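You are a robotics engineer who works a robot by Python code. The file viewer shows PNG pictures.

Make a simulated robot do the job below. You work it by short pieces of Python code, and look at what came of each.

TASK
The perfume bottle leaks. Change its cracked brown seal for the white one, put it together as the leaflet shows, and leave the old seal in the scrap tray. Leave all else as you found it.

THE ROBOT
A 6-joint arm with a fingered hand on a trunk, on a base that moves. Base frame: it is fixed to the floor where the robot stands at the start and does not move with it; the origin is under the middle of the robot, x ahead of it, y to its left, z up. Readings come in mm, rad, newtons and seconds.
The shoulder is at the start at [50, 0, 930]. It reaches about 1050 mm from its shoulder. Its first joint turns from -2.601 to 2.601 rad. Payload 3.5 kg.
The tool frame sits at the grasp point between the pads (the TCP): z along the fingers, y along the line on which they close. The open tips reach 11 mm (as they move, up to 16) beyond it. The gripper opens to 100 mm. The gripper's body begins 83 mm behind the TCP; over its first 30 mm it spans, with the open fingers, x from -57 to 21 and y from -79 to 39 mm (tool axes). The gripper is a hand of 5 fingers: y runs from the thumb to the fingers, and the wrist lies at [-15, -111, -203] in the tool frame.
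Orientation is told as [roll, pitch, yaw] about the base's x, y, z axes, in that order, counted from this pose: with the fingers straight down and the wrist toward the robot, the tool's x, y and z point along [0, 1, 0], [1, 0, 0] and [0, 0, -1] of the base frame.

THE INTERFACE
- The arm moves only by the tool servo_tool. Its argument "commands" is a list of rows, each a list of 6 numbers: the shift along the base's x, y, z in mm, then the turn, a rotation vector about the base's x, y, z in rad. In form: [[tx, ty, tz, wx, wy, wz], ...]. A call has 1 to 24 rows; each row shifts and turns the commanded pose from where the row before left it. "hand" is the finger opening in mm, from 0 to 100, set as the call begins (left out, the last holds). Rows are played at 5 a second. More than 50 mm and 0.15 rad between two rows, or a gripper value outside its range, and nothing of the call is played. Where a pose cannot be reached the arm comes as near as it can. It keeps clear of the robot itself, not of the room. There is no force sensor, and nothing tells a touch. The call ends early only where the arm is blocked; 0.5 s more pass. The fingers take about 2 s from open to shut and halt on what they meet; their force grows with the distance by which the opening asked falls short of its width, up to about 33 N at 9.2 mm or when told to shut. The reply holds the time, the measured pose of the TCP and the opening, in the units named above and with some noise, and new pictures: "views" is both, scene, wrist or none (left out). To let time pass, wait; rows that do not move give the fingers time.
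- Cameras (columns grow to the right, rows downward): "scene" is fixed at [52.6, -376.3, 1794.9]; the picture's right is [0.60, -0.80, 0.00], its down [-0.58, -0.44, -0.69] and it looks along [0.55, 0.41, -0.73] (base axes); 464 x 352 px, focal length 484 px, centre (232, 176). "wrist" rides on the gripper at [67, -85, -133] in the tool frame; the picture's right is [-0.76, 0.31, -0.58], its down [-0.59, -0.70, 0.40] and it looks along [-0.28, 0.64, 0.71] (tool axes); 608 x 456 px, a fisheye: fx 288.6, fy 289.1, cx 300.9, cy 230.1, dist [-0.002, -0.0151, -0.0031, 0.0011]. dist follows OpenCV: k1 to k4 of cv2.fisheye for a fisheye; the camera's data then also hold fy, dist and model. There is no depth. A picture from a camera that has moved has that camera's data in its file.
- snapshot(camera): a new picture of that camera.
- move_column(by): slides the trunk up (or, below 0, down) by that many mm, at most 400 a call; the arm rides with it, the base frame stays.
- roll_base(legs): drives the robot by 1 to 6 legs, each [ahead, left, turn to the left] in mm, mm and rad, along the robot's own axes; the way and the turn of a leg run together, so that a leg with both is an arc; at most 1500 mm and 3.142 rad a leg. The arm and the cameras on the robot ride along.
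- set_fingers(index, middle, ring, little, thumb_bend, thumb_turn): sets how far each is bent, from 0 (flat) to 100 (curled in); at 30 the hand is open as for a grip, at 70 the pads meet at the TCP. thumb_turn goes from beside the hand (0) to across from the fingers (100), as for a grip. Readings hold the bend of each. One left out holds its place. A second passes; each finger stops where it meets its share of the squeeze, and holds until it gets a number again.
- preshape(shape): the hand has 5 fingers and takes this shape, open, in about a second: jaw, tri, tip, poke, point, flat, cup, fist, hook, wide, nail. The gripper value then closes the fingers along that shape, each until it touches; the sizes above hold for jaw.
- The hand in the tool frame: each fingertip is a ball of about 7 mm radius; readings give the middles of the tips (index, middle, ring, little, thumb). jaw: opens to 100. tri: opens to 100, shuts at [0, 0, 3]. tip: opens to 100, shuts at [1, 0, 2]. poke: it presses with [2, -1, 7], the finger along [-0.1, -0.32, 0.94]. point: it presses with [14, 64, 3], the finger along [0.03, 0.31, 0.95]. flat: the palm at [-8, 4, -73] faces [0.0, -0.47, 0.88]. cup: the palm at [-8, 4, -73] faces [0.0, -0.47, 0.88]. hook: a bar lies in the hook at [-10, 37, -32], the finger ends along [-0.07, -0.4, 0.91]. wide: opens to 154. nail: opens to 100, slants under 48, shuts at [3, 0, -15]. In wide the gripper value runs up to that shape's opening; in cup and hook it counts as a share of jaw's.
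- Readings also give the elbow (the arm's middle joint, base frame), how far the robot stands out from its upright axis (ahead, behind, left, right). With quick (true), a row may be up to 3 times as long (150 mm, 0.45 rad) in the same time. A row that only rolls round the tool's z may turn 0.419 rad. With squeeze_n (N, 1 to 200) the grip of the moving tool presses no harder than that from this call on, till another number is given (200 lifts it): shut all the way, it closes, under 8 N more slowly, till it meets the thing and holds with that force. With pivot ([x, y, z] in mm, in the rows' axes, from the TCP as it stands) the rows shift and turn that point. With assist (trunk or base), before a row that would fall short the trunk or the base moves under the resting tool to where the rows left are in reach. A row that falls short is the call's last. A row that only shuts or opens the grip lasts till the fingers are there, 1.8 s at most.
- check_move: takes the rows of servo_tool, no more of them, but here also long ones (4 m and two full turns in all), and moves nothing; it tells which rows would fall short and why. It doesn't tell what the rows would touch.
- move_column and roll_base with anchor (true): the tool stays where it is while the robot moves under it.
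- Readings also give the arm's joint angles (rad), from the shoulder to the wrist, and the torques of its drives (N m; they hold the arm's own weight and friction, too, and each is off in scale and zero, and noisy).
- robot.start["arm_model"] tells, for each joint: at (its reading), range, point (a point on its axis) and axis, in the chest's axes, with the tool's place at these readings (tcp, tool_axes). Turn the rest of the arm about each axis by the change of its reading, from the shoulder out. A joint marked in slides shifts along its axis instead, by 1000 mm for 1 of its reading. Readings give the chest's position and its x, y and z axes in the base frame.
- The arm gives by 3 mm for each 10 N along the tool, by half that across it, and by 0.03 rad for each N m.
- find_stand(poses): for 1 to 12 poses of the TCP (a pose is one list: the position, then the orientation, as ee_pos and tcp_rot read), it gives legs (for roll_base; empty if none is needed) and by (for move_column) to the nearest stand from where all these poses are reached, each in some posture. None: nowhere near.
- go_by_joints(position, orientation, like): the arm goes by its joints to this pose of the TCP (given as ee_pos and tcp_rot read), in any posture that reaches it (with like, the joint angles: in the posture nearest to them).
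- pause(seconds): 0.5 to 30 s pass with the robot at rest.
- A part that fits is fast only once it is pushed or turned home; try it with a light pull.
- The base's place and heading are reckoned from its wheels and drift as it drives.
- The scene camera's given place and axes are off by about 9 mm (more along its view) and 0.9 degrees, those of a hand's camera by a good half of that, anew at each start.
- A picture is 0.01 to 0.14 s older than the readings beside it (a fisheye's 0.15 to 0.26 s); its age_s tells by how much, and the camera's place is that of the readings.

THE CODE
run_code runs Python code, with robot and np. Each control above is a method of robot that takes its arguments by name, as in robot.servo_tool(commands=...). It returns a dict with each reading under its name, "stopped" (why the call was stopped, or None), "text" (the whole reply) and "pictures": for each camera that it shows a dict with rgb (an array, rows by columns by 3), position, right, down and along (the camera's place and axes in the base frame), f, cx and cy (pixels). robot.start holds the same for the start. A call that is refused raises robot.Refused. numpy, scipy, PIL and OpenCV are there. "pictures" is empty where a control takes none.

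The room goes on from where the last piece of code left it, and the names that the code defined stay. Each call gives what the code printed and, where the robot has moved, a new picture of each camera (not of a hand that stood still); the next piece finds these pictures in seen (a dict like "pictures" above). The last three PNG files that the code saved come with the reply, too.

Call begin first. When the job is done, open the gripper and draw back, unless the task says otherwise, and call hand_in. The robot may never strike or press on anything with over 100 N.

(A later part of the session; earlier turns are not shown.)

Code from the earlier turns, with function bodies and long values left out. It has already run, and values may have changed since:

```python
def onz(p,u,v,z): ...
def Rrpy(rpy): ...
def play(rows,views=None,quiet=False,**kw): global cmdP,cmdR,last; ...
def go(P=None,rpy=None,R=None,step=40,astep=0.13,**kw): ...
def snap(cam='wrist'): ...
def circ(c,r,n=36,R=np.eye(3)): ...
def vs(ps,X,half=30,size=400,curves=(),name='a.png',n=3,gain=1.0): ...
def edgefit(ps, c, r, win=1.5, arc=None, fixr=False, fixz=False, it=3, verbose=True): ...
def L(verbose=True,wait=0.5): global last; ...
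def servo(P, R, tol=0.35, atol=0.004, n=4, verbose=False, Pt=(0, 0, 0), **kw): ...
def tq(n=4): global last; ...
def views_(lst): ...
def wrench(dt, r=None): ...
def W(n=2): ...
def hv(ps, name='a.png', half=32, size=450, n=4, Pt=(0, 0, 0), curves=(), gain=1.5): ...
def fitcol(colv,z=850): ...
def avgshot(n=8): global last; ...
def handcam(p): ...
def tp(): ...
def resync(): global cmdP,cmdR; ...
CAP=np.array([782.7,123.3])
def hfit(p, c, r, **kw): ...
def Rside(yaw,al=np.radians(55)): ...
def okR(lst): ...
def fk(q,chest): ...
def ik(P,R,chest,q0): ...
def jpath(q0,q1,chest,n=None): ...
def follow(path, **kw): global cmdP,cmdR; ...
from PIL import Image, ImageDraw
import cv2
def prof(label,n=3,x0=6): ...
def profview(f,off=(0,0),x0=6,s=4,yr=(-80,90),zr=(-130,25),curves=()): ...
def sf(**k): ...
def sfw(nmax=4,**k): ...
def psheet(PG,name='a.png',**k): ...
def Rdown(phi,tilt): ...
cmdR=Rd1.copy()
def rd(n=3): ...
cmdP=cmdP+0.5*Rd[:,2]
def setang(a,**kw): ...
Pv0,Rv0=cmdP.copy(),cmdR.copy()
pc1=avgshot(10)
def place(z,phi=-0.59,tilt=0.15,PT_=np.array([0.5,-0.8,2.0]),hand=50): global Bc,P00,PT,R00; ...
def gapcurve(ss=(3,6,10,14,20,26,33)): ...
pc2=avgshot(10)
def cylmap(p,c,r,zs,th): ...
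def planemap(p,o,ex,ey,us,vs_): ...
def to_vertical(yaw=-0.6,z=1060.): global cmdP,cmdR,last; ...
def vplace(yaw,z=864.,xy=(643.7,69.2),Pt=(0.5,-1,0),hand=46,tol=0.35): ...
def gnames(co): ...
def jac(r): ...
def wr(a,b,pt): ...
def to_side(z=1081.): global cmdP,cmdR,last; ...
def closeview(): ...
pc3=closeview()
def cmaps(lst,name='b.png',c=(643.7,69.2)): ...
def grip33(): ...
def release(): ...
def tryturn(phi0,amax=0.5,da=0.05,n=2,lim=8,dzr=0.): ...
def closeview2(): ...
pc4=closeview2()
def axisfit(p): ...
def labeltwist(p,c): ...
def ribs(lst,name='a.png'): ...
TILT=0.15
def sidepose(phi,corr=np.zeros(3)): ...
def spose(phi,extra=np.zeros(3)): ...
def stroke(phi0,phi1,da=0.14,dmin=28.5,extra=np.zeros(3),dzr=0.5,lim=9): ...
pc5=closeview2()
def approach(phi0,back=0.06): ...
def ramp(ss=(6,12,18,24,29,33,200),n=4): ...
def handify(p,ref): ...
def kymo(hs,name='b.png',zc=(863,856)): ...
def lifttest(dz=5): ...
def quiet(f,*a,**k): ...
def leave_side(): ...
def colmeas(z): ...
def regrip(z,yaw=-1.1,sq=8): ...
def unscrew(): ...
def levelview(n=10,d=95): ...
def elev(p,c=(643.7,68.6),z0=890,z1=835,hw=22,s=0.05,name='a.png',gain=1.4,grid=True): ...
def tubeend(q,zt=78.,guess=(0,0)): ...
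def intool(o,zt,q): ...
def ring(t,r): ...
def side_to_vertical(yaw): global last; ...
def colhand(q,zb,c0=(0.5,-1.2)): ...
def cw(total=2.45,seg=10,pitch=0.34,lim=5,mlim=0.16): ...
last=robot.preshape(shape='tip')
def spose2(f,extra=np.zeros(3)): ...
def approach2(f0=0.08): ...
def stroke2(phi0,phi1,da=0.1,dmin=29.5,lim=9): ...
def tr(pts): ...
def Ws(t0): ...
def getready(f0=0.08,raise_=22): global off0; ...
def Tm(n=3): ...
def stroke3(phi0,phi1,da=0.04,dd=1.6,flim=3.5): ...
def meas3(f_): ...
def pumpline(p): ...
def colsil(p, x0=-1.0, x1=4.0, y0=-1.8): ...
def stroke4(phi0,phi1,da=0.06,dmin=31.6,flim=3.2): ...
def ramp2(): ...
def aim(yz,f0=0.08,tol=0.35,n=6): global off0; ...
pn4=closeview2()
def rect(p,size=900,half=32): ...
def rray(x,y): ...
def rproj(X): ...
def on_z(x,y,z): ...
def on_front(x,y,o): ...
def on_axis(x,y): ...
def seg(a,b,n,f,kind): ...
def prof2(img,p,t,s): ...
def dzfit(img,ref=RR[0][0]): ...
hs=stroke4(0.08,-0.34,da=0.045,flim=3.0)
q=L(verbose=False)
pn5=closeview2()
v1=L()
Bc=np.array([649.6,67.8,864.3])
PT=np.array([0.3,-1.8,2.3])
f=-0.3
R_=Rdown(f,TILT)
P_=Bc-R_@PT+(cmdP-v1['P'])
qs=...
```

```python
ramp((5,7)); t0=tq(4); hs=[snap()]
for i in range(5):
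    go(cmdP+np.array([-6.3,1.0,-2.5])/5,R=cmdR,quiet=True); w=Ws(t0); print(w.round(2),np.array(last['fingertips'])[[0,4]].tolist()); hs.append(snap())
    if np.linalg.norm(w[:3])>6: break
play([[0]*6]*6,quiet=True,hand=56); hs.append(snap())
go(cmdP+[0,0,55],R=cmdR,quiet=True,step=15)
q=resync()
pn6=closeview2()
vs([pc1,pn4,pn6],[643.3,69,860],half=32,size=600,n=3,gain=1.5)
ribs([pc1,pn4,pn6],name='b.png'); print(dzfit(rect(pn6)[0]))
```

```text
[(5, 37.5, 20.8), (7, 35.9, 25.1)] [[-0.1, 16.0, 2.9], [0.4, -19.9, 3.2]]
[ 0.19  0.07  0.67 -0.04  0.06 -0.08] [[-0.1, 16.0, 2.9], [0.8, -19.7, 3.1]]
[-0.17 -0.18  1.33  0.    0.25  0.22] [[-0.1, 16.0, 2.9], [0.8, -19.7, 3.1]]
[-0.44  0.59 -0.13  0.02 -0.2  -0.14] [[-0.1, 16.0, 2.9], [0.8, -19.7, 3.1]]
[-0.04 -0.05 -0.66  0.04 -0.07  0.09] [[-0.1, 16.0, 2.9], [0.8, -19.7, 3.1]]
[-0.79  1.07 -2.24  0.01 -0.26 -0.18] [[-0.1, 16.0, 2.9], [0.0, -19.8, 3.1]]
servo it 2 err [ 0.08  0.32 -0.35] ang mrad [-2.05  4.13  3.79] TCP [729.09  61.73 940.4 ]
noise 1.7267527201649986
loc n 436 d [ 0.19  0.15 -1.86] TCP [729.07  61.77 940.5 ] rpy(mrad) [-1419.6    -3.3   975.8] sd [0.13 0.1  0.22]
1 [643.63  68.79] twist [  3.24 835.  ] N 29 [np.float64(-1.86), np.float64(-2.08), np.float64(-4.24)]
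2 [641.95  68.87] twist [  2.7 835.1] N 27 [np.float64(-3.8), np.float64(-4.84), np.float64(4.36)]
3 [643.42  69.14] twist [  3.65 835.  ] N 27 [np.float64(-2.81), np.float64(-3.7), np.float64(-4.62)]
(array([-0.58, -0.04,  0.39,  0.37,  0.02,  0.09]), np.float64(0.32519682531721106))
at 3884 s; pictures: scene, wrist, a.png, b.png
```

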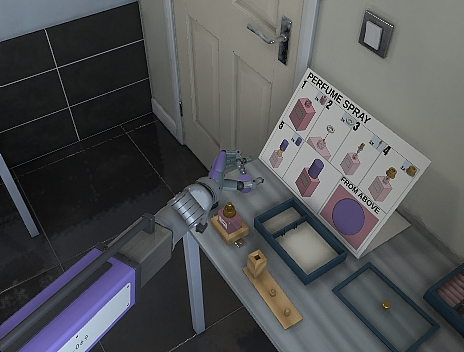

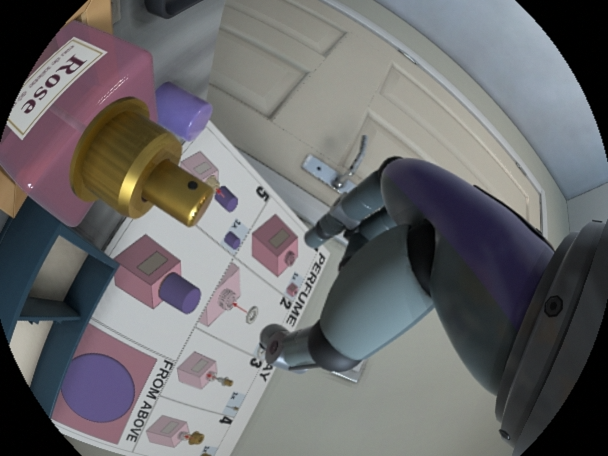

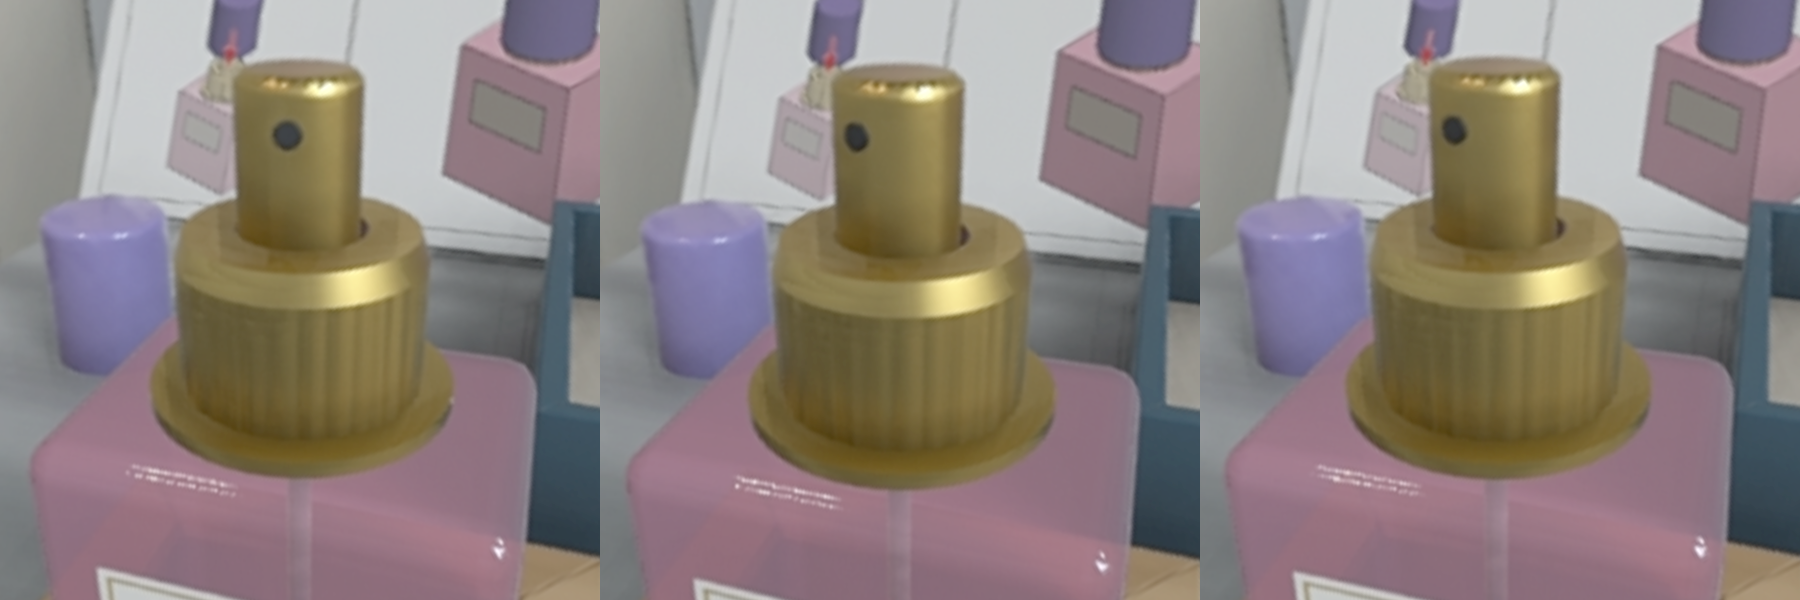

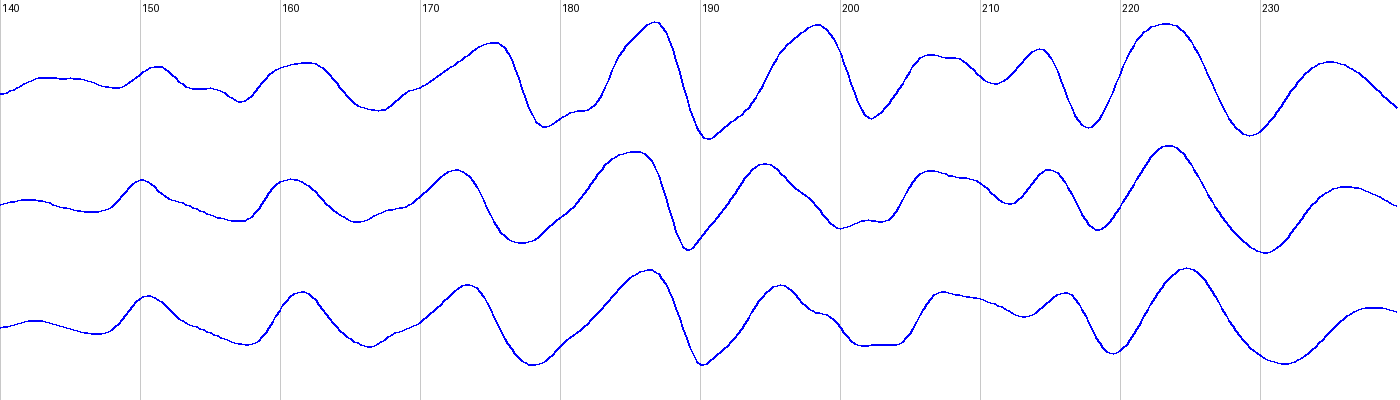

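```python
p=pn6
im=np.clip(p['flt']*1.5,0,255).astype(np.uint8)[200:456,40:330]
im=cv2.resize(im,None,fx=5,fy=5,interpolation=cv2.INTER_CUBIC)
Image.fromarray(im).rotate(118,expand=True,resample=Image.BICUBIC).save('a.png')
ribs([pc1,pc2,pc3,pc4,pc5],name='b.png')
```

```text
1 [643.63  68.79] twist [  3.24 835.  ] N 29 [np.float64(-1.86), np.float64(-2.08), np.float64(-4.24)]
2 [643.96  68.53] twist [  2.58 834.95] N 28 [np.float64(4.64), np.float64(3.56), np.float64(1.91)]
3 [643.19  69.45] twist [  2.46 834.8 ] N 28 [np.float64(-5.82), np.float64(4.9), np.float64(3.47)]
4 [643.5   69.15] twist [  2.64 834.75] N 27 [np.float64(-1.82), np.float64(-2.67), np.float64(-3.02)]
5 [643.21  69.2 ] twist [  3.99 834.6 ] N 35 [np.float64(0.51), np.float64(-0.95), np.float64(-1.52)]
at 3884 s; pictures: a.png, b.png
```

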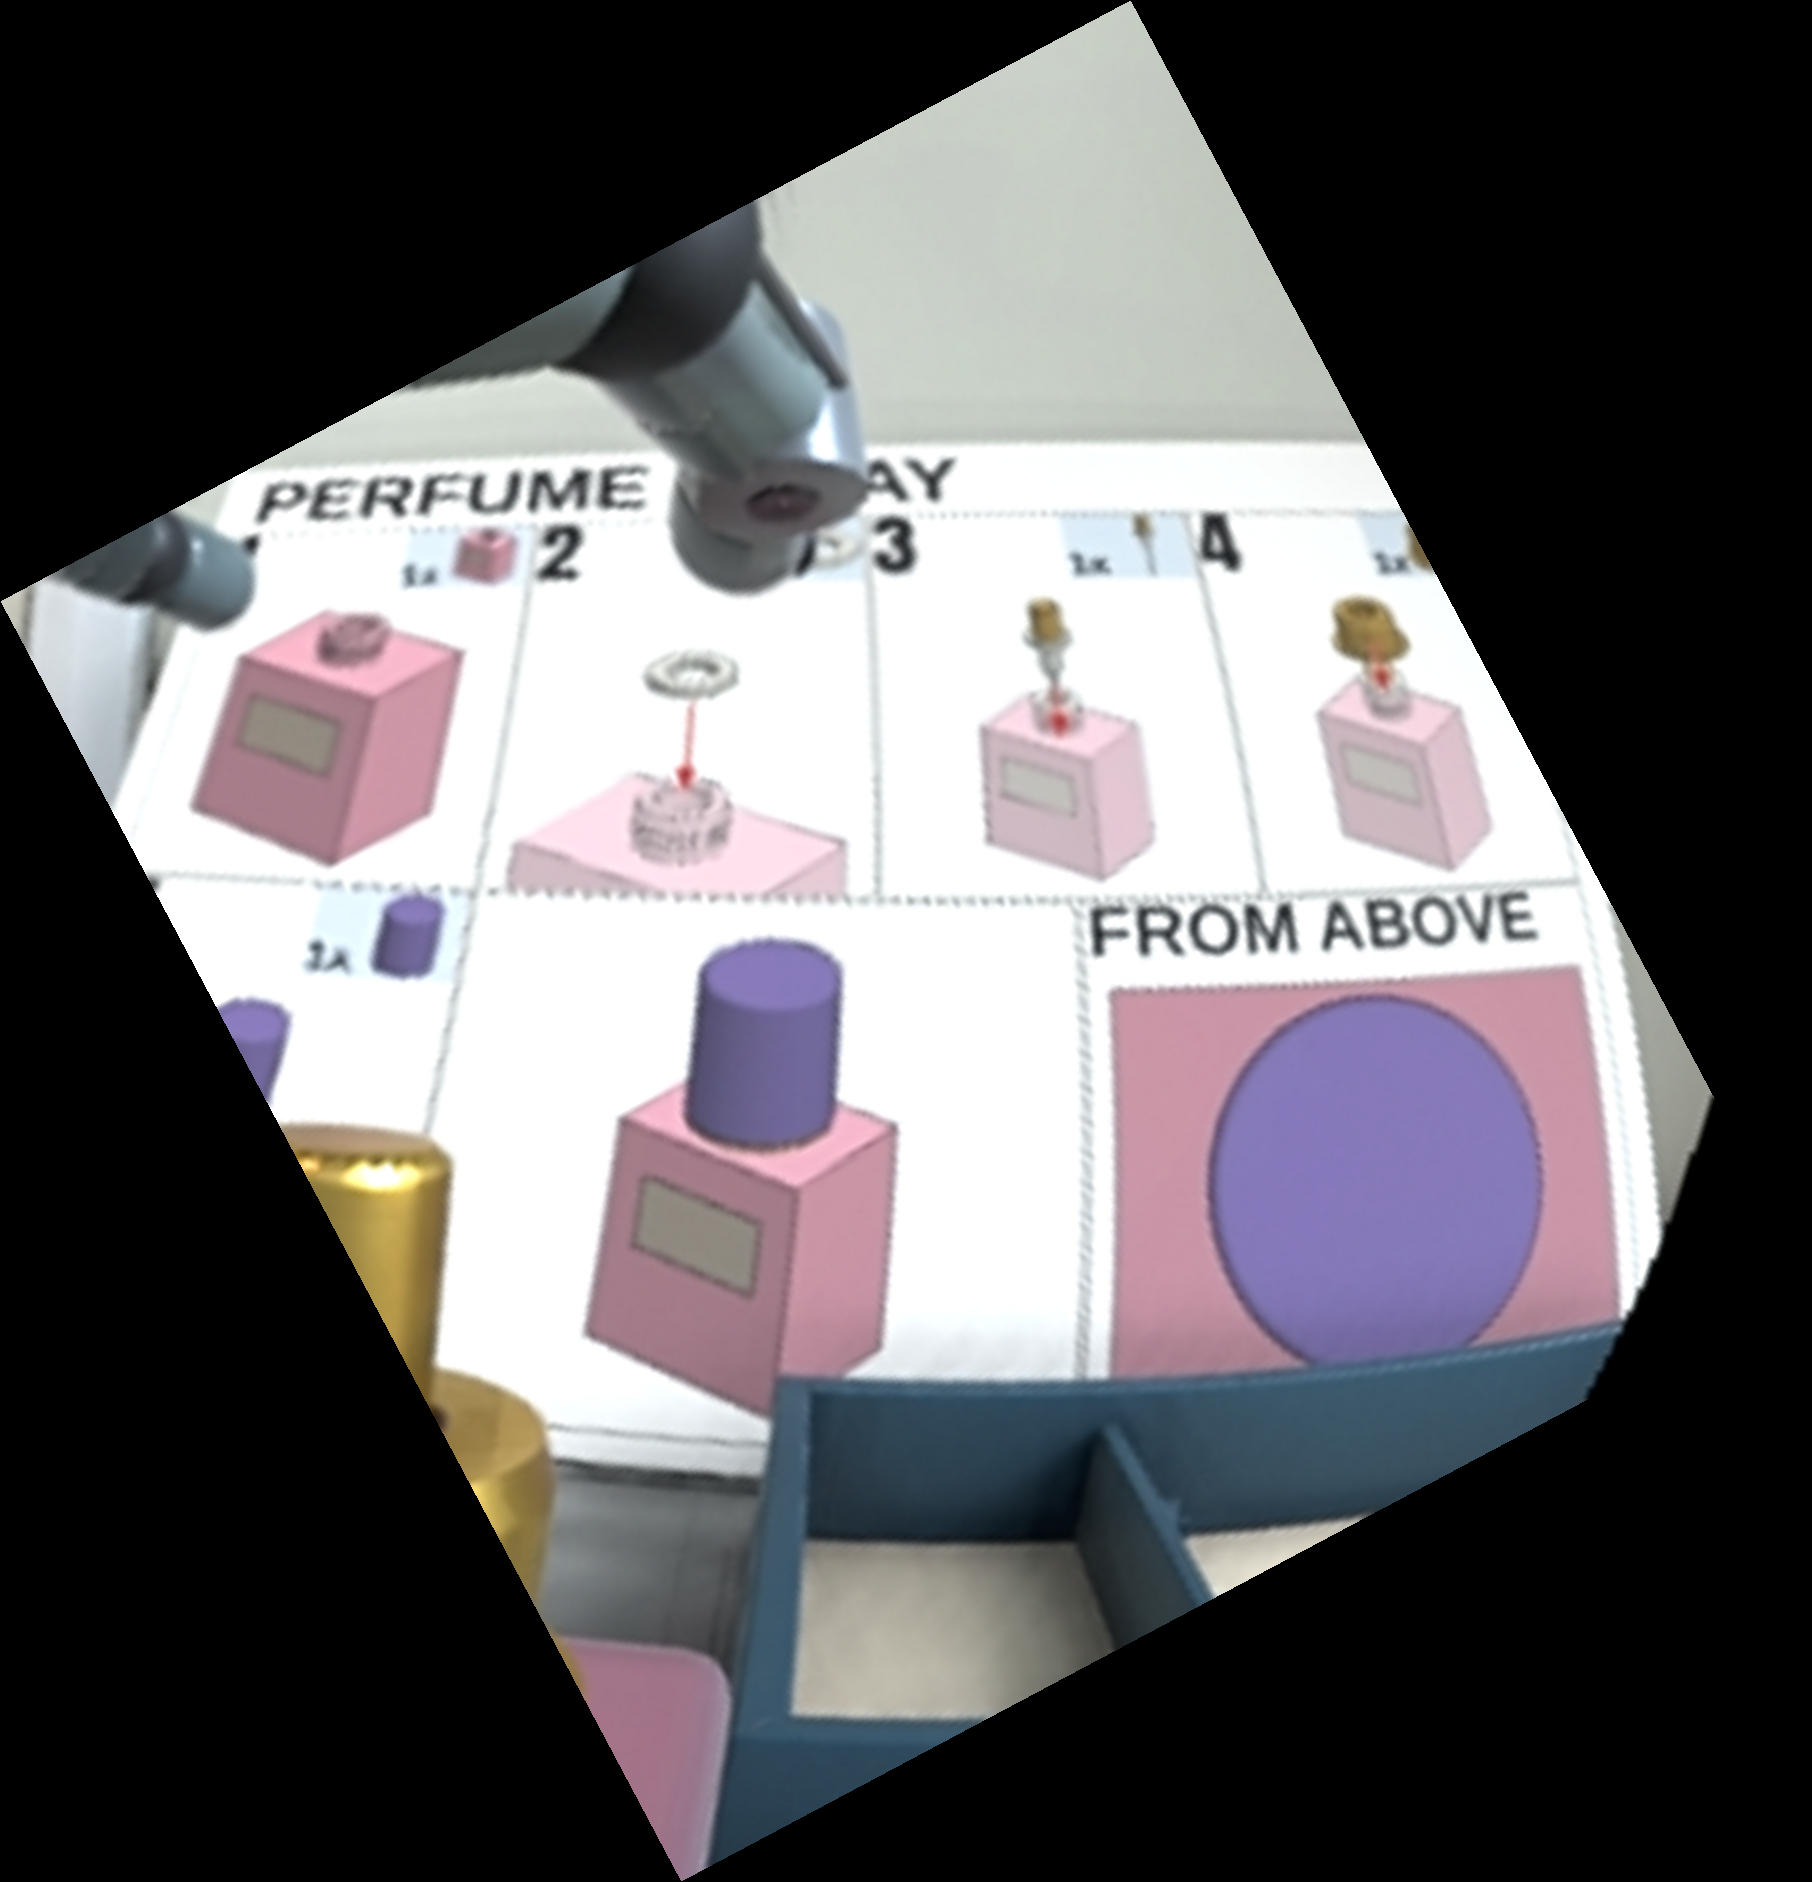

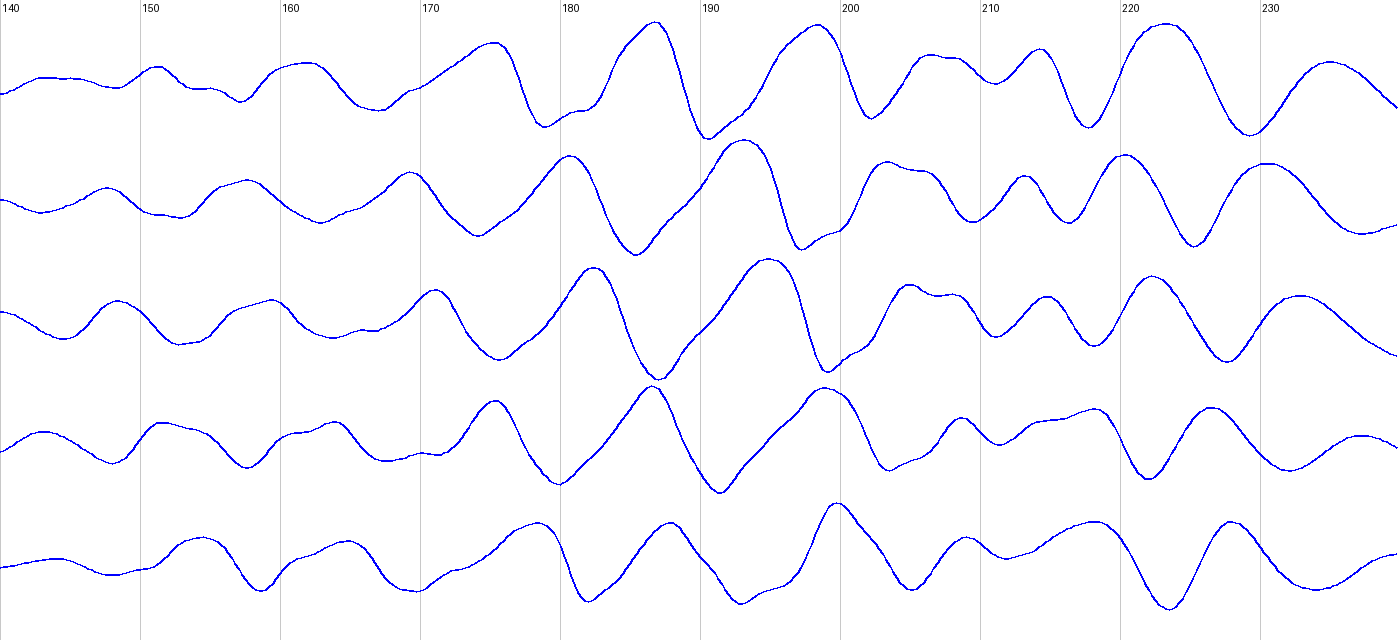

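```python
go(Pv0+[0,0,18],R=Rv0,quiet=True,astep=0.08,hand=60)
leave_side(); to_vertical(0.0)
last=robot.preshape(shape='tri')
print(CAP)
go([700,80,980],rpy=[0,0,0.0],quiet=True,hand=60); q=resync(); print(cmdP,last['ee_pos'])
cv_=views_([([720,90,930],[0,0,-0.3]),([760,100,900],[0,0,0.0]),([750,70,910],[0,0,0.4])])
Image.fromarray(np.hstack([p['rgb'] for p in cv_])).save('a.png')
```

```text
[-0.09  1.8   0.    0.12 -0.06 -1.16  0.1 ] 1.399928494178828e-13
None [644.0, 69.6, 1059.0] [0.0, 0.002, -0.007] [-0.093, 1.805, 0.0, 0.119, -0.065, -1.164, 0.103] [-96.6, 1.2, 1125.3]
[782.7 123.3]
[699.68  81.26 978.57] [700.0, 81.3, 978.4]
loc n 352 d [ 0.57 -0.23 -0.91] TCP [721.18  90.08 930.99] rpy(mrad) [  -0.2   -0.7 -295.6] sd [0.18 0.17 0.31]
loc n 219 d [-0.01  0.41 -0.12] TCP [760.39  98.51 899.6 ] rpy(mrad) [-4.3 -2.3  7.7] sd [0.17 0.2  0.27]
loc n 229 d [ 0.12 -0.58 -1.17] TCP [752.43  67.88 908.91] rpy(mrad) [ -5.5  -5.6 407.6] sd [0.13 0.21 0.26]
at 3898 s; pictures: scene, wrist, a.png
```

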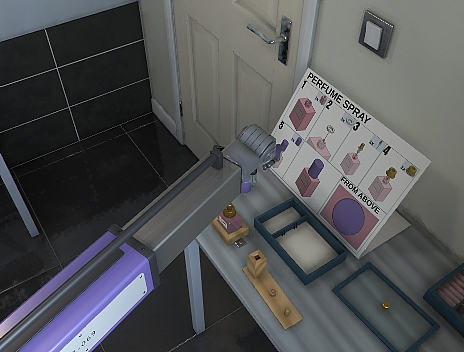

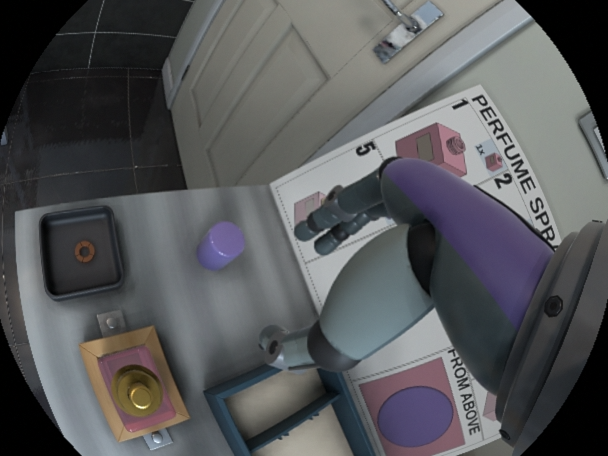

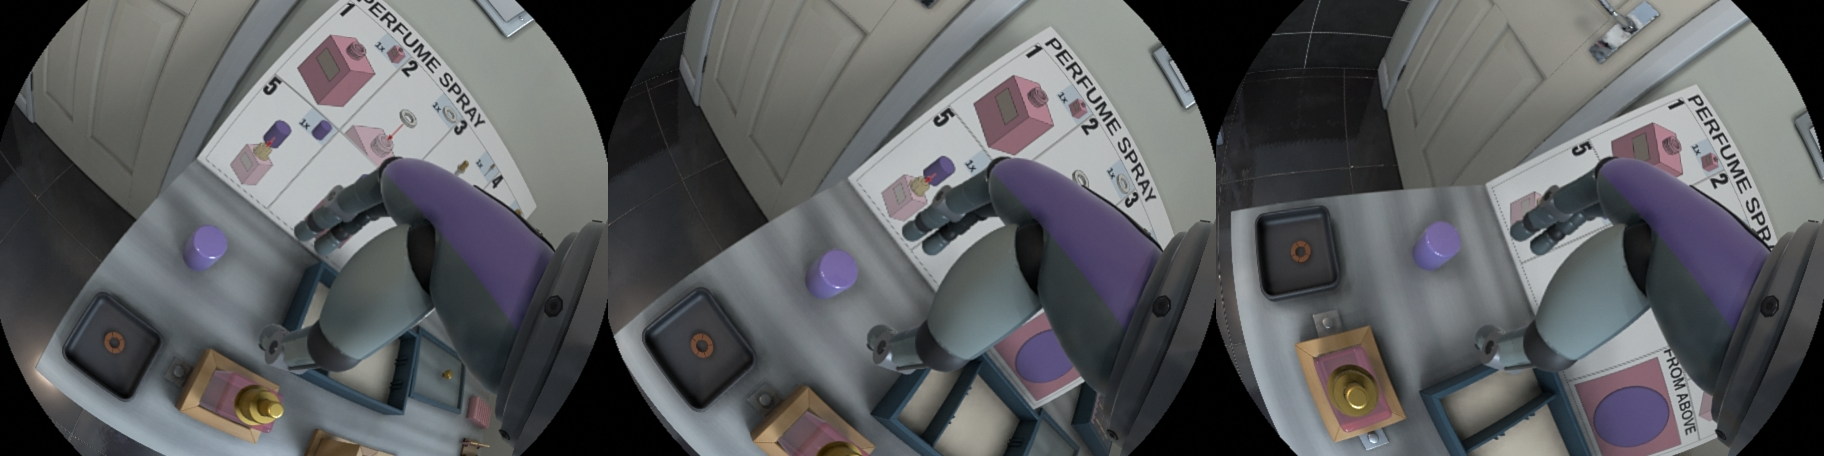

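```python
p=cv_[0]
print(onz(p,197,160,780),onz(p,300,247,780), onz(cv_[2],270,185,780),onz(cv_[2],318,305,780))
print('box corners',onz(cv_[2],205,392,820))
ct=edgefit(cv_,[782.6,123.3,821],15.5,arc=(95,180),win=3); cb=edgefit(cv_,[782.6,123.3,779.8],16.5,arc=(0,75),win=3,fixz=True)
vs(cv_,[782.6,123.3,800],half=40,size=450,curves=[circ(ct[:3],ct[3]),circ(cb[:3],cb[3])],gain=1.3)
```

```text
[900.74 159.79 780.  ] [840.65  -4.71 780.  ] [904.53 160.2  780.  ] [857.2    6.24 780.  ]
box corners [685.27  33.05 820.  ]
circle [780.7  122.45 823.55  16.4 ] n 87 mad 0.227
circle [782.03 123.13 779.8   17.39] n 75 mad 0.213
at 3898 s; pictures: a.png
```

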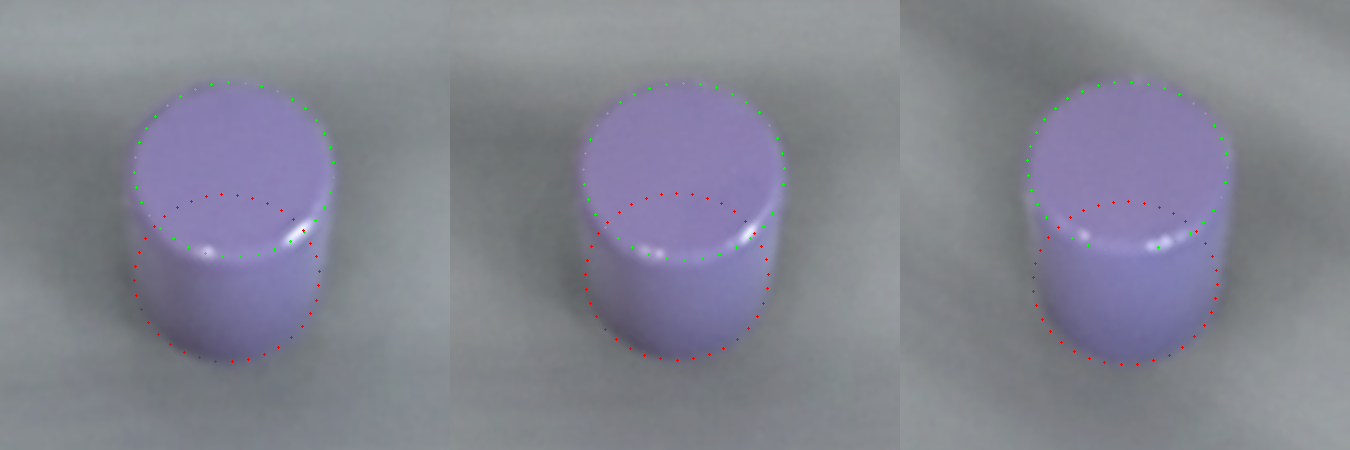

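```python
CAP=np.array([782.2,123.1]); yw=-0.2; R_=Rrpy([0,0,yw]); Pt=np.array([0.55,0.6,0])
go([*CAP,880],R=R_,quiet=True,hand=62)
servo([*CAP,850],R_,tol=0.6,Pt=Pt,n=3)
go(cmdP+[0,0,-46.5],quiet=True,step=10)
q=L(); c=hfit(q,np.array([0.5,0.5,q['P'][2]-779.8]),17.2,arc=(0,70),fixr=True,fixz=True,win=3); print(c, q['R'].T@(np.r_[CAP,803.5]-q['P']))
vs([q],[*CAP,800],half=50,size=600,gain=1.4)
```

```text
servo it 2 err [ 0.46 -0.05 -0.16] ang mrad [-0.58 -0.86  1.25] TCP [781.04 122.73 850.16]
loc n 87 d [-0.37  0.66 -0.01] TCP [781.21 121.56 801.95] rpy(mrad) [   0.3   -0.3 -201. ] sd [0.39 0.31 0.33]
[ 1.57 -0.12 22.15 17.2 ] [ 1.71  0.66 -1.55]
at 3905 s; pictures: scene, wrist, a.png
```

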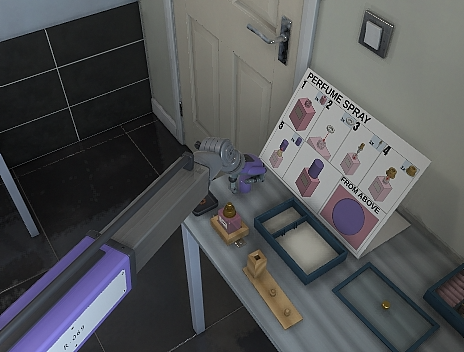

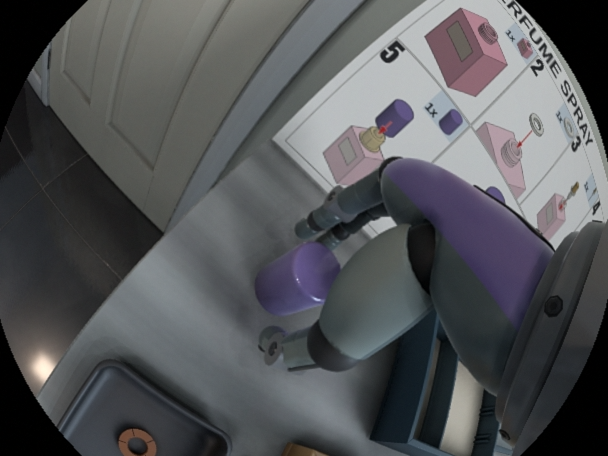

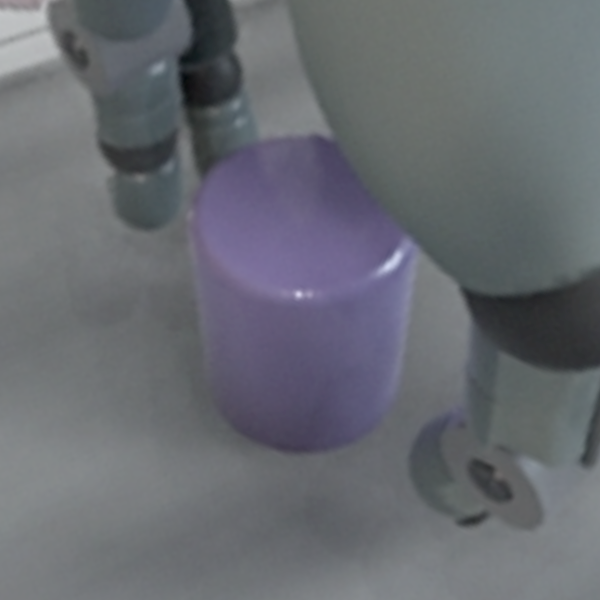

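```python
go(cmdP+cmdR[:,:2]@np.array([0.9,-0.4])+[0,0,1.2],quiet=True)
q=L(); zb=q['P'][2]-779.8; c=hfit(q,np.array([0.5,0.5,zb]),17.2,arc=(0,70),fixr=True,fixz=True,win=3); print(c)
play([[0]*6]*4,quiet=True,hand=42)
play([[0]*6]*8,quiet=True,hand=0,squeeze_n=6)
play([[0]*6]*4,quiet=True,hand=0,squeeze_n=11)
print(last['finger_gap'],np.array(last['fingertips'])[[0,1,4]].tolist())
g0=snap()
go(cmdP+[0,0,20],quiet=True,step=5); g1=snap()
go(cmdP+[0,0,110],quiet=True,step=20); g2=avgshot(5)
for g in (g0,g1,g2):
    print(hfit(g,np.array([0.5,0.5,zb]),17.2,arc=(0,70),fixr=True,fixz=True,win=3),hfit(g,np.array([0.5,0.5,zb-41]),16.2,arc=(100,160),fixr=True,fixz=True,win=3))
hv([g0,g1,g2],half=40,size=500,n=3,Pt=(0,0,3))
```

```text
loc n 83 d [ 0.44 -0.03 -0.44] TCP [781.59 122.36 802.95] rpy(mrad) [   0.3   -1.7 -200.6] sd [0.36 0.29 0.45]
[ 0.55  0.3  23.15 17.2 ]
26.2 [[8.7, 17.5, 4.1], [-9.0, 17.9, 4.3], [0.2, -25.3, 2.7]]
noise 3.3358300541342185
loc n 212 d [ 0.77 -0.87 -0.79] TCP [780.38 123.02 934.23] rpy(mrad) [   0.1   -0.3 -200.1] sd [0.24 0.24 0.36]
[-0.33 -2.67 23.15 17.2 ] [  2.25  -3.16 -17.85  16.2 ]
[-0.53 -2.54 23.15 17.2 ] [  3.12  -3.32 -17.85  16.2 ]
[-0.65 -2.43 23.15 17.2 ] [  2.9   -3.24 -17.85  16.2 ]
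at 3917 s; pictures: scene, wrist, a.png
```

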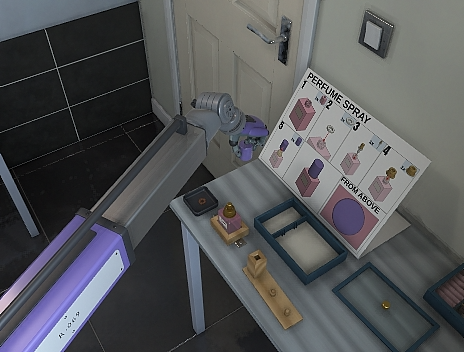

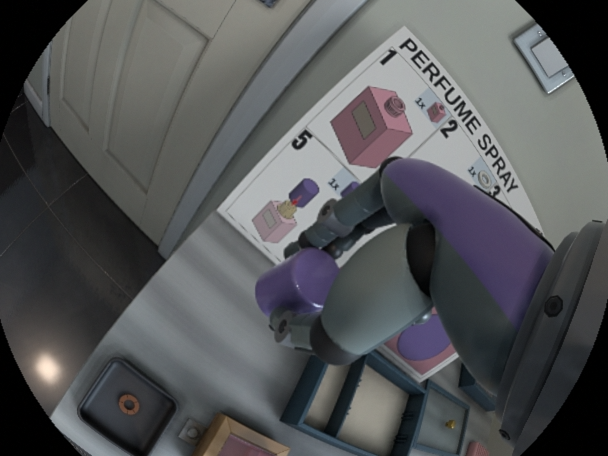

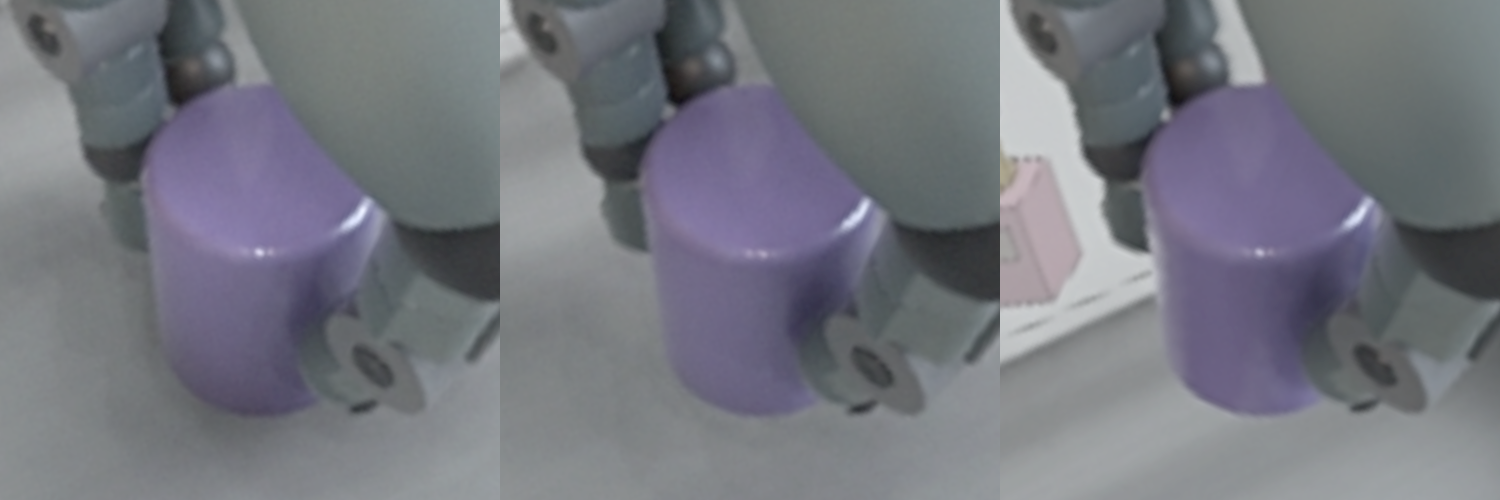

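```python
def capfit(g,c0):
    b=hfit(g,np.array([*c0,zb]),17.2,arc=(0,60),fixr=True,fixz=True,win=2)
    return b
for g,c0 in ((q,(0.5,0.3)),(g2,(-0.5,-2.5))):
    print(capfit(g,c0),[hfit(g,np.array([*c0,zb-40.5]),16.8,arc=a,fixr=True,fixz=True,win=2).round(2) for a in ((85,180),(90,150))])
def capcurves(c):
    return [circ(np.array([c[0],c[1],zb]),17.2),circ(np.array([c[0],c[1],zb-40.5]),17.0)]
hv([q],half=36,size=800,Pt=(0,0,3),curves=capcurves((0.55,0.3)),name='a.png',gain=1.8)
hv([g2],half=36,size=800,Pt=(0,0,3),curves=capcurves((-0.6,-2.5)),name='b.png',gain=1.8)
```

```text
[ 0.61  0.29 23.15 17.2 ] [array([  0.74,   2.07, -17.35,  16.8 ]), array([  3.5 ,   0.95, -17.35,  16.8 ])]
[-0.65 -2.44 23.15 17.2 ] [array([ -1.05,  -1.07, -17.35,  16.8 ]), array([ -0.89,  -1.21, -17.35,  16.8 ])]
at 3917 s; pictures: a.png, b.png
```

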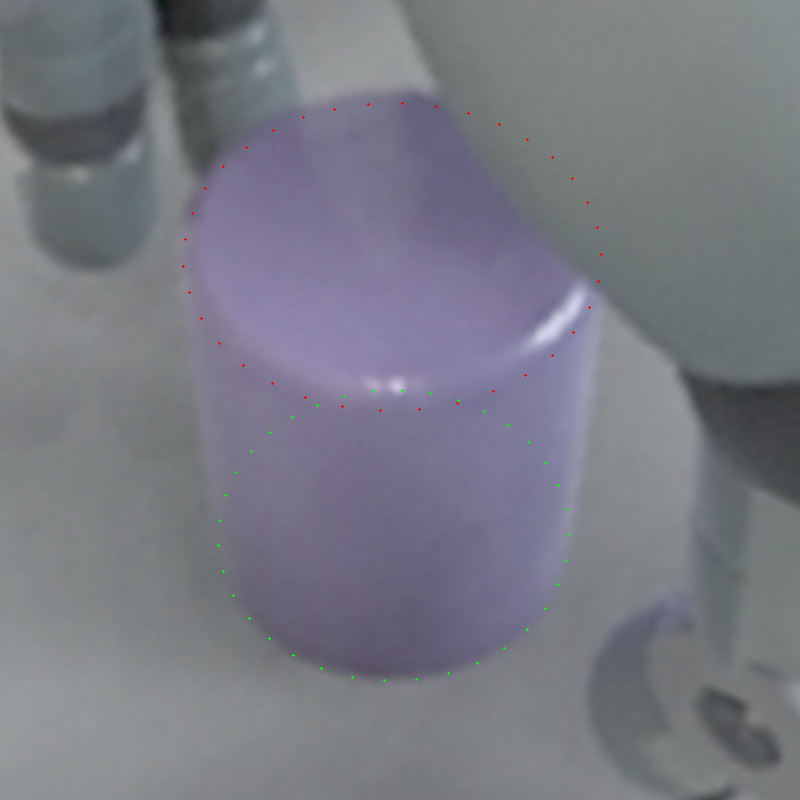

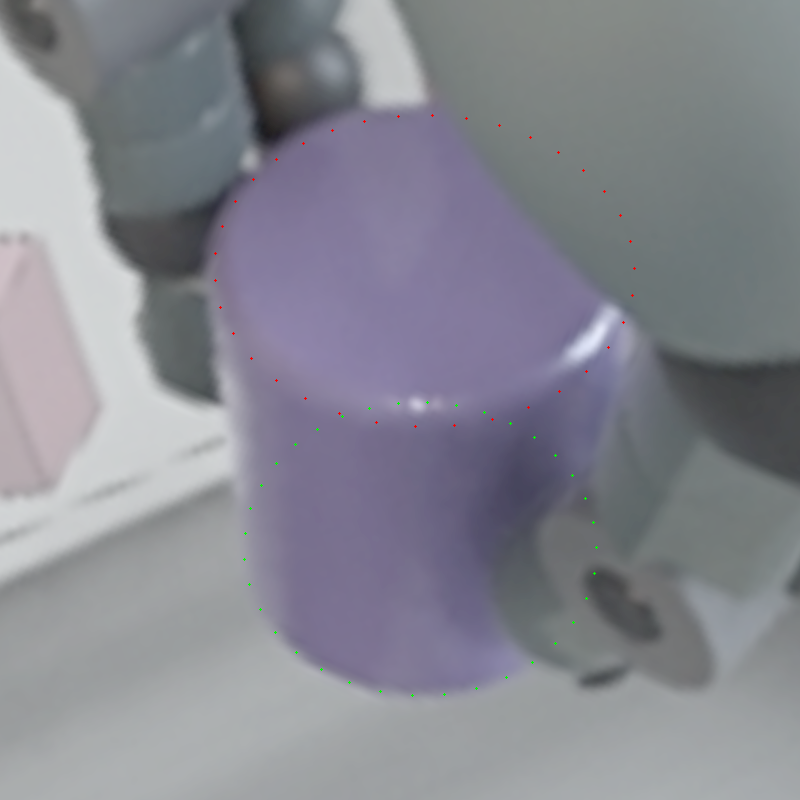

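```python
Ptc=np.array([-0.6,-2.5,23.15])
colv=views_([([690,50,935],[0,0,0.0]),([640,0,930],[0,0,0.0]),([690,20,930],[0,0,0.6]),([590,40,930],[0,0,-0.5])])
fl,pt=fitcol(colv,z=850); print(fl,pt)
Bxy=fl[:2].copy(); R_=Rrpy([0,0,0.0])
go(np.r_[Bxy,905]-R_@Ptc,R=R_,quiet=True)
q=servo([*Bxy,889],R_,tol=0.35,Pt=Ptc,n=5)
print(W(3).round(2), hfit(q,np.array([-0.6,-2.5,zb]),17.2,arc=(0,60),fixr=True,fixz=True,win=2), hfit(q,np.array([-0.6,-2.5,q['P'][2]-fl[2]]),16.9,arc=(0,80),fixr=True,fixz=True,win=2))
hv([q],half=42,size=700,Pt=(0,0,35),gain=1.6)
```

```text
loc n 401 d [-0.71  0.11 -0.2 ] TCP [690.68  49.61 935.16] rpy(mrad) [ 3.  -0.5  3.5] sd [0.14 0.15 0.23]
loc n 566 d [-0.36 -0.36  0.36] TCP [640.61  -1.15 931.12] rpy(mrad) [ 3.3 -0.1  3.2] sd [0.09 0.12 0.18]
loc n 304 d [ 0.67 -0.45 -0.99] TCP [691.72  17.74 930.23] rpy(mrad) [  5.5  -6.5 604.2] sd [0.11 0.17 0.22]
loc n 594 d [-0.34  0.42 -0.6 ] TCP [590.29  38.61 931.37] rpy(mrad) [   3.8   -5.6 -493. ] sd [0.12 0.13 0.23]
circle [643.69  69.31 849.92  16.9 ] n 132 mad 0.156
circle [643.82  69.53 883.45   6.3 ] n 132 mad 0.28
[643.69  69.31 849.92  16.9 ] [643.82  69.53 883.45   6.3 ]
servo it 5 err [ 0.47  0.29 -0.62] ang mrad [-4.06 -3.03  3.61] TCP [645.79  69.52 912.76]
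[ 1.57  0.33 -1.05 -0.04  0.13 -0.  ] [-0.35 -2.68 23.15 17.2 ] [-0.47 -2.19 62.84 16.9 ]
at 3934 s; pictures: scene, wrist, a.png
```

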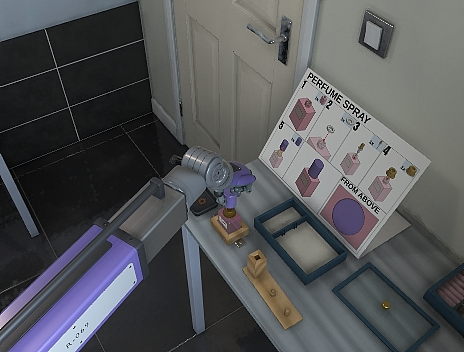

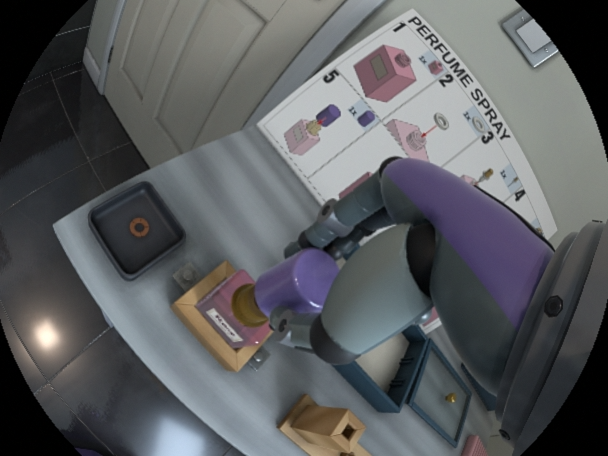

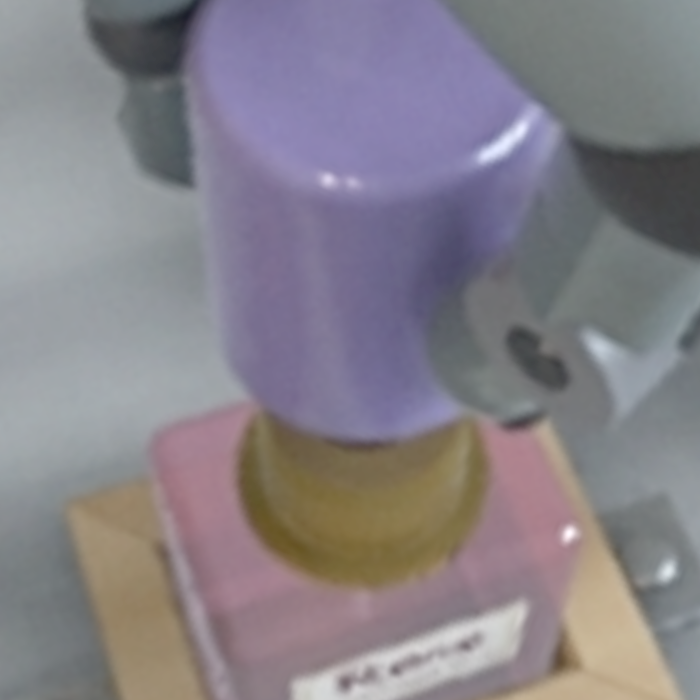

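```python
go(cmdP+[0,0,-17],quiet=True,step=5)
q=servo([*Bxy,872],R_,tol=0.35,Pt=Ptc,n=4)
t0=tq(5); hs=[q]
for i in range(9):
    go(cmdP+[0,0,-2.],quiet=True); w=wrench(tq(3)-t0); q=L(verbose=False,wait=0); hs.append(q)
    print((q['P']+q['R']@Ptc).round(1),w.round(2))
    if np.linalg.norm(w[:3])>3.5: break
hv(hs[::2]+hs[-1:],half=36,size=450,n=3,Pt=(0,0,22),gain=1.6)
```

```text
servo it 4 err [-0.03  0.52  0.23] ang mrad [0.56 4.76 4.01] TCP [646.11  69.39 894.93]
[643.7  68.7 870. ] [ 0.19 -0.02 -0.35  0.    0.   -0.02]
[643.6  68.9 868. ] [ 0.21  0.07 -0.27  0.01 -0.   -0.02]
[643.7  69.1 865.9] [ 0.07 -0.08 -0.05  0.01 -0.01  0.  ]
[643.2  68.2 864.1] [-0.31 -0.62 -0.33  0.02 -0.    0.02]
[643.3  68.3 862.1] [-0.35 -0.43  0.05  0.   -0.   -0.04]
[643.3  68.6 860.2] [-0.47 -0.42  0.25  0.03 -0.03  0.  ]
[643.5  67.9 858.5] [ 0.19 -1.08 -0.02  0.02  0.    0.03]
[643.6  68.4 856.3] [-0.22 -0.73  0.25  0.01 -0.04  0.02]
[643.9  68.3 853.8] [-0.29 -0.8   0.32  0.03 -0.04  0.02]
at 3961 s; pictures: scene, wrist, a.png
```

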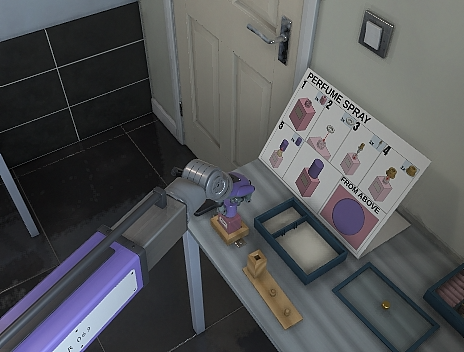

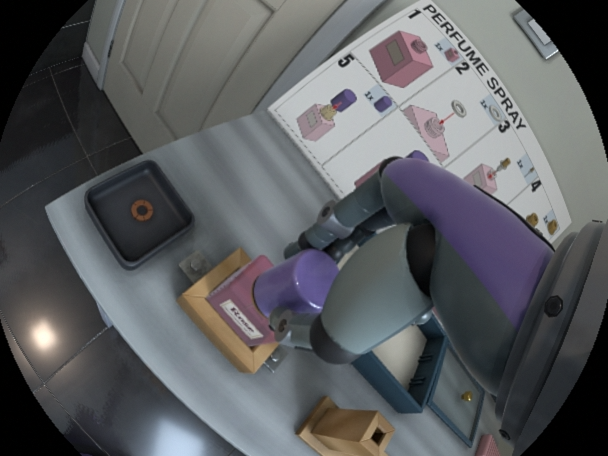

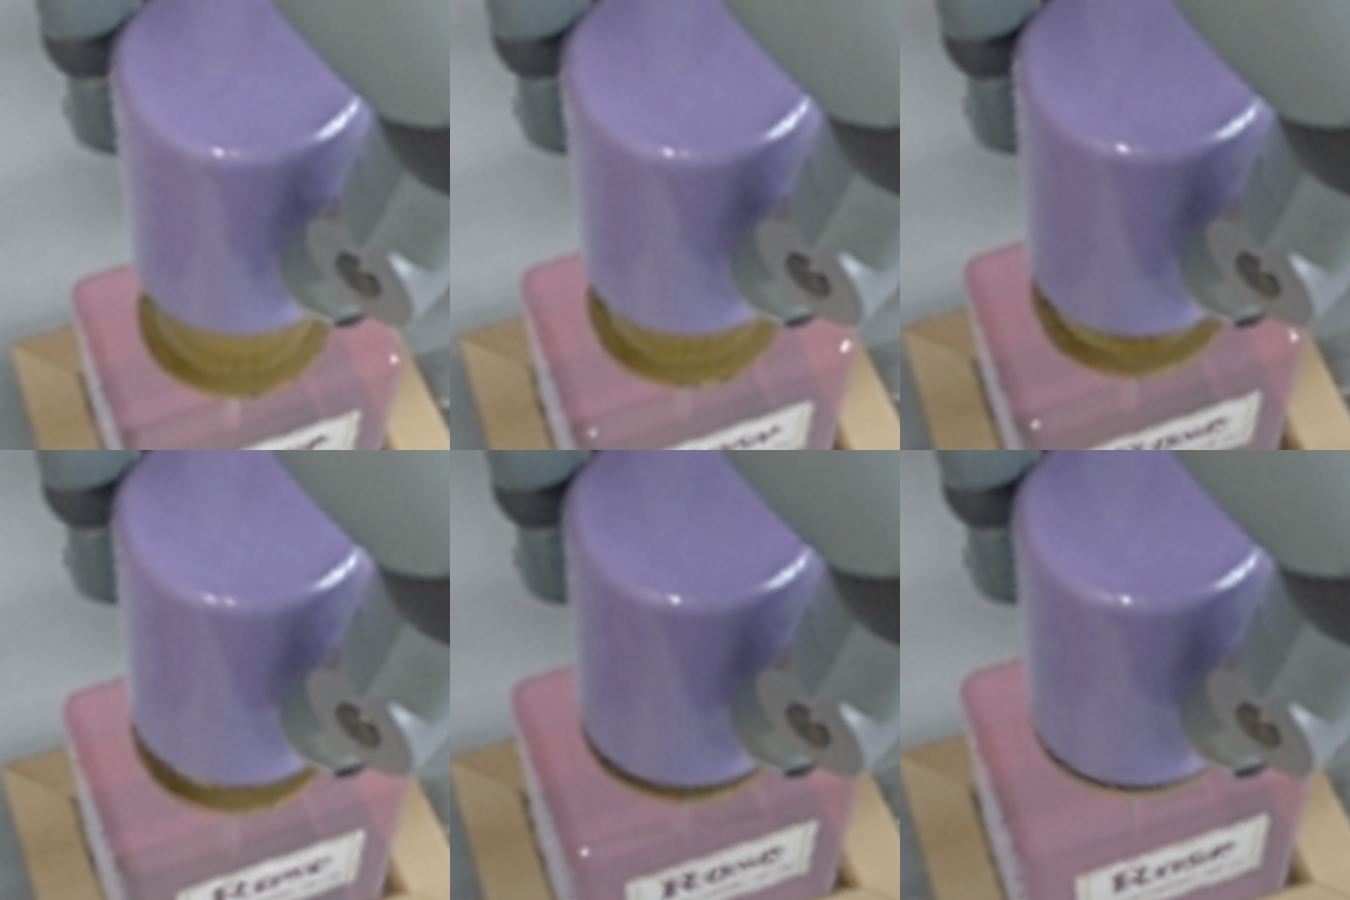

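```python
play([[0]*6]*3,quiet=True,hand=0,squeeze_n=15)
go(cmdP+[0,0.5,0],quiet=True)
hs=[snap()]; nd=0
for i in range(14):
    go(cmdP+[0,0,-1.],quiet=True); nd+=1; w=wrench(tq(3)-t0); q=L(verbose=False,wait=0); hs.append(q)
    print((q['P']+q['R']@Ptc).round(1),w.round(2),last['finger_gap'],hfit(q,np.array([-0.6,-2.5,zb]),17.2,arc=(0,60),fixr=True,fixz=True,win=2)[:2].round(1))
    if np.linalg.norm(w[:3])>13.5: break
hv(hs[::2][:5]+hs[-1:],half=36,size=450,n=3,Pt=(0,0,15),gain=1.6)
```

```text
[644.1  68.2 853.6] [-0.04 -0.23  0.22 -0.01 -0.03  0.01] 23.8 [ 1.1 -2.4]
[643.9  68.3 852.4] [-0.43  0.07  0.41 -0.   -0.04 -0.05] 23.8 [ 0.9 -2.6]
[643.7  68.7 851.6] [-0.5  -0.37 -0.26  0.02 -0.03 -0.  ] 23.9 [ 0.7 -2.3]
[643.7  68.5 851.4] [-0.82 -0.31 -3.04  0.03 -0.04  0.02] 23.9 [ 0.3 -2.2]
[643.8  68.6 851. ] [-0.78 -0.04 -3.84  0.03 -0.05  0.  ] 23.9 [ 0.3 -2.2]
[643.7  68.7 851.1] [-0.9   0.06 -5.84  0.01 -0.06  0.  ] 23.8 [ 0.2 -2.3]
[643.9  68.4 850.9] [ 0.31 -1.08 -7.8   0.02 -0.05  0.03] 23.9 [ 0.3 -2. ]
[643.5  68.9 850.7] [ -0.26  -0.75 -10.22  -0.    -0.06  -0.03] 24.1 [-0.4 -2.3]
[643.8  68.7 850.1] [  0.4   -1.41 -11.84   0.    -0.05   0.05] 24.3 [-0.5 -2.4]
[644.   69.2 850. ] [  0.5   -2.1  -12.31   0.    -0.04   0.01] 23.7 [-0.8 -2.5]
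[644.3  69.1 849.7] [  0.24  -2.54 -13.56   0.05  -0.06   0.09] 23.7 [-1.  -2.6]
at 3983 s; pictures: scene, wrist, a.png
```

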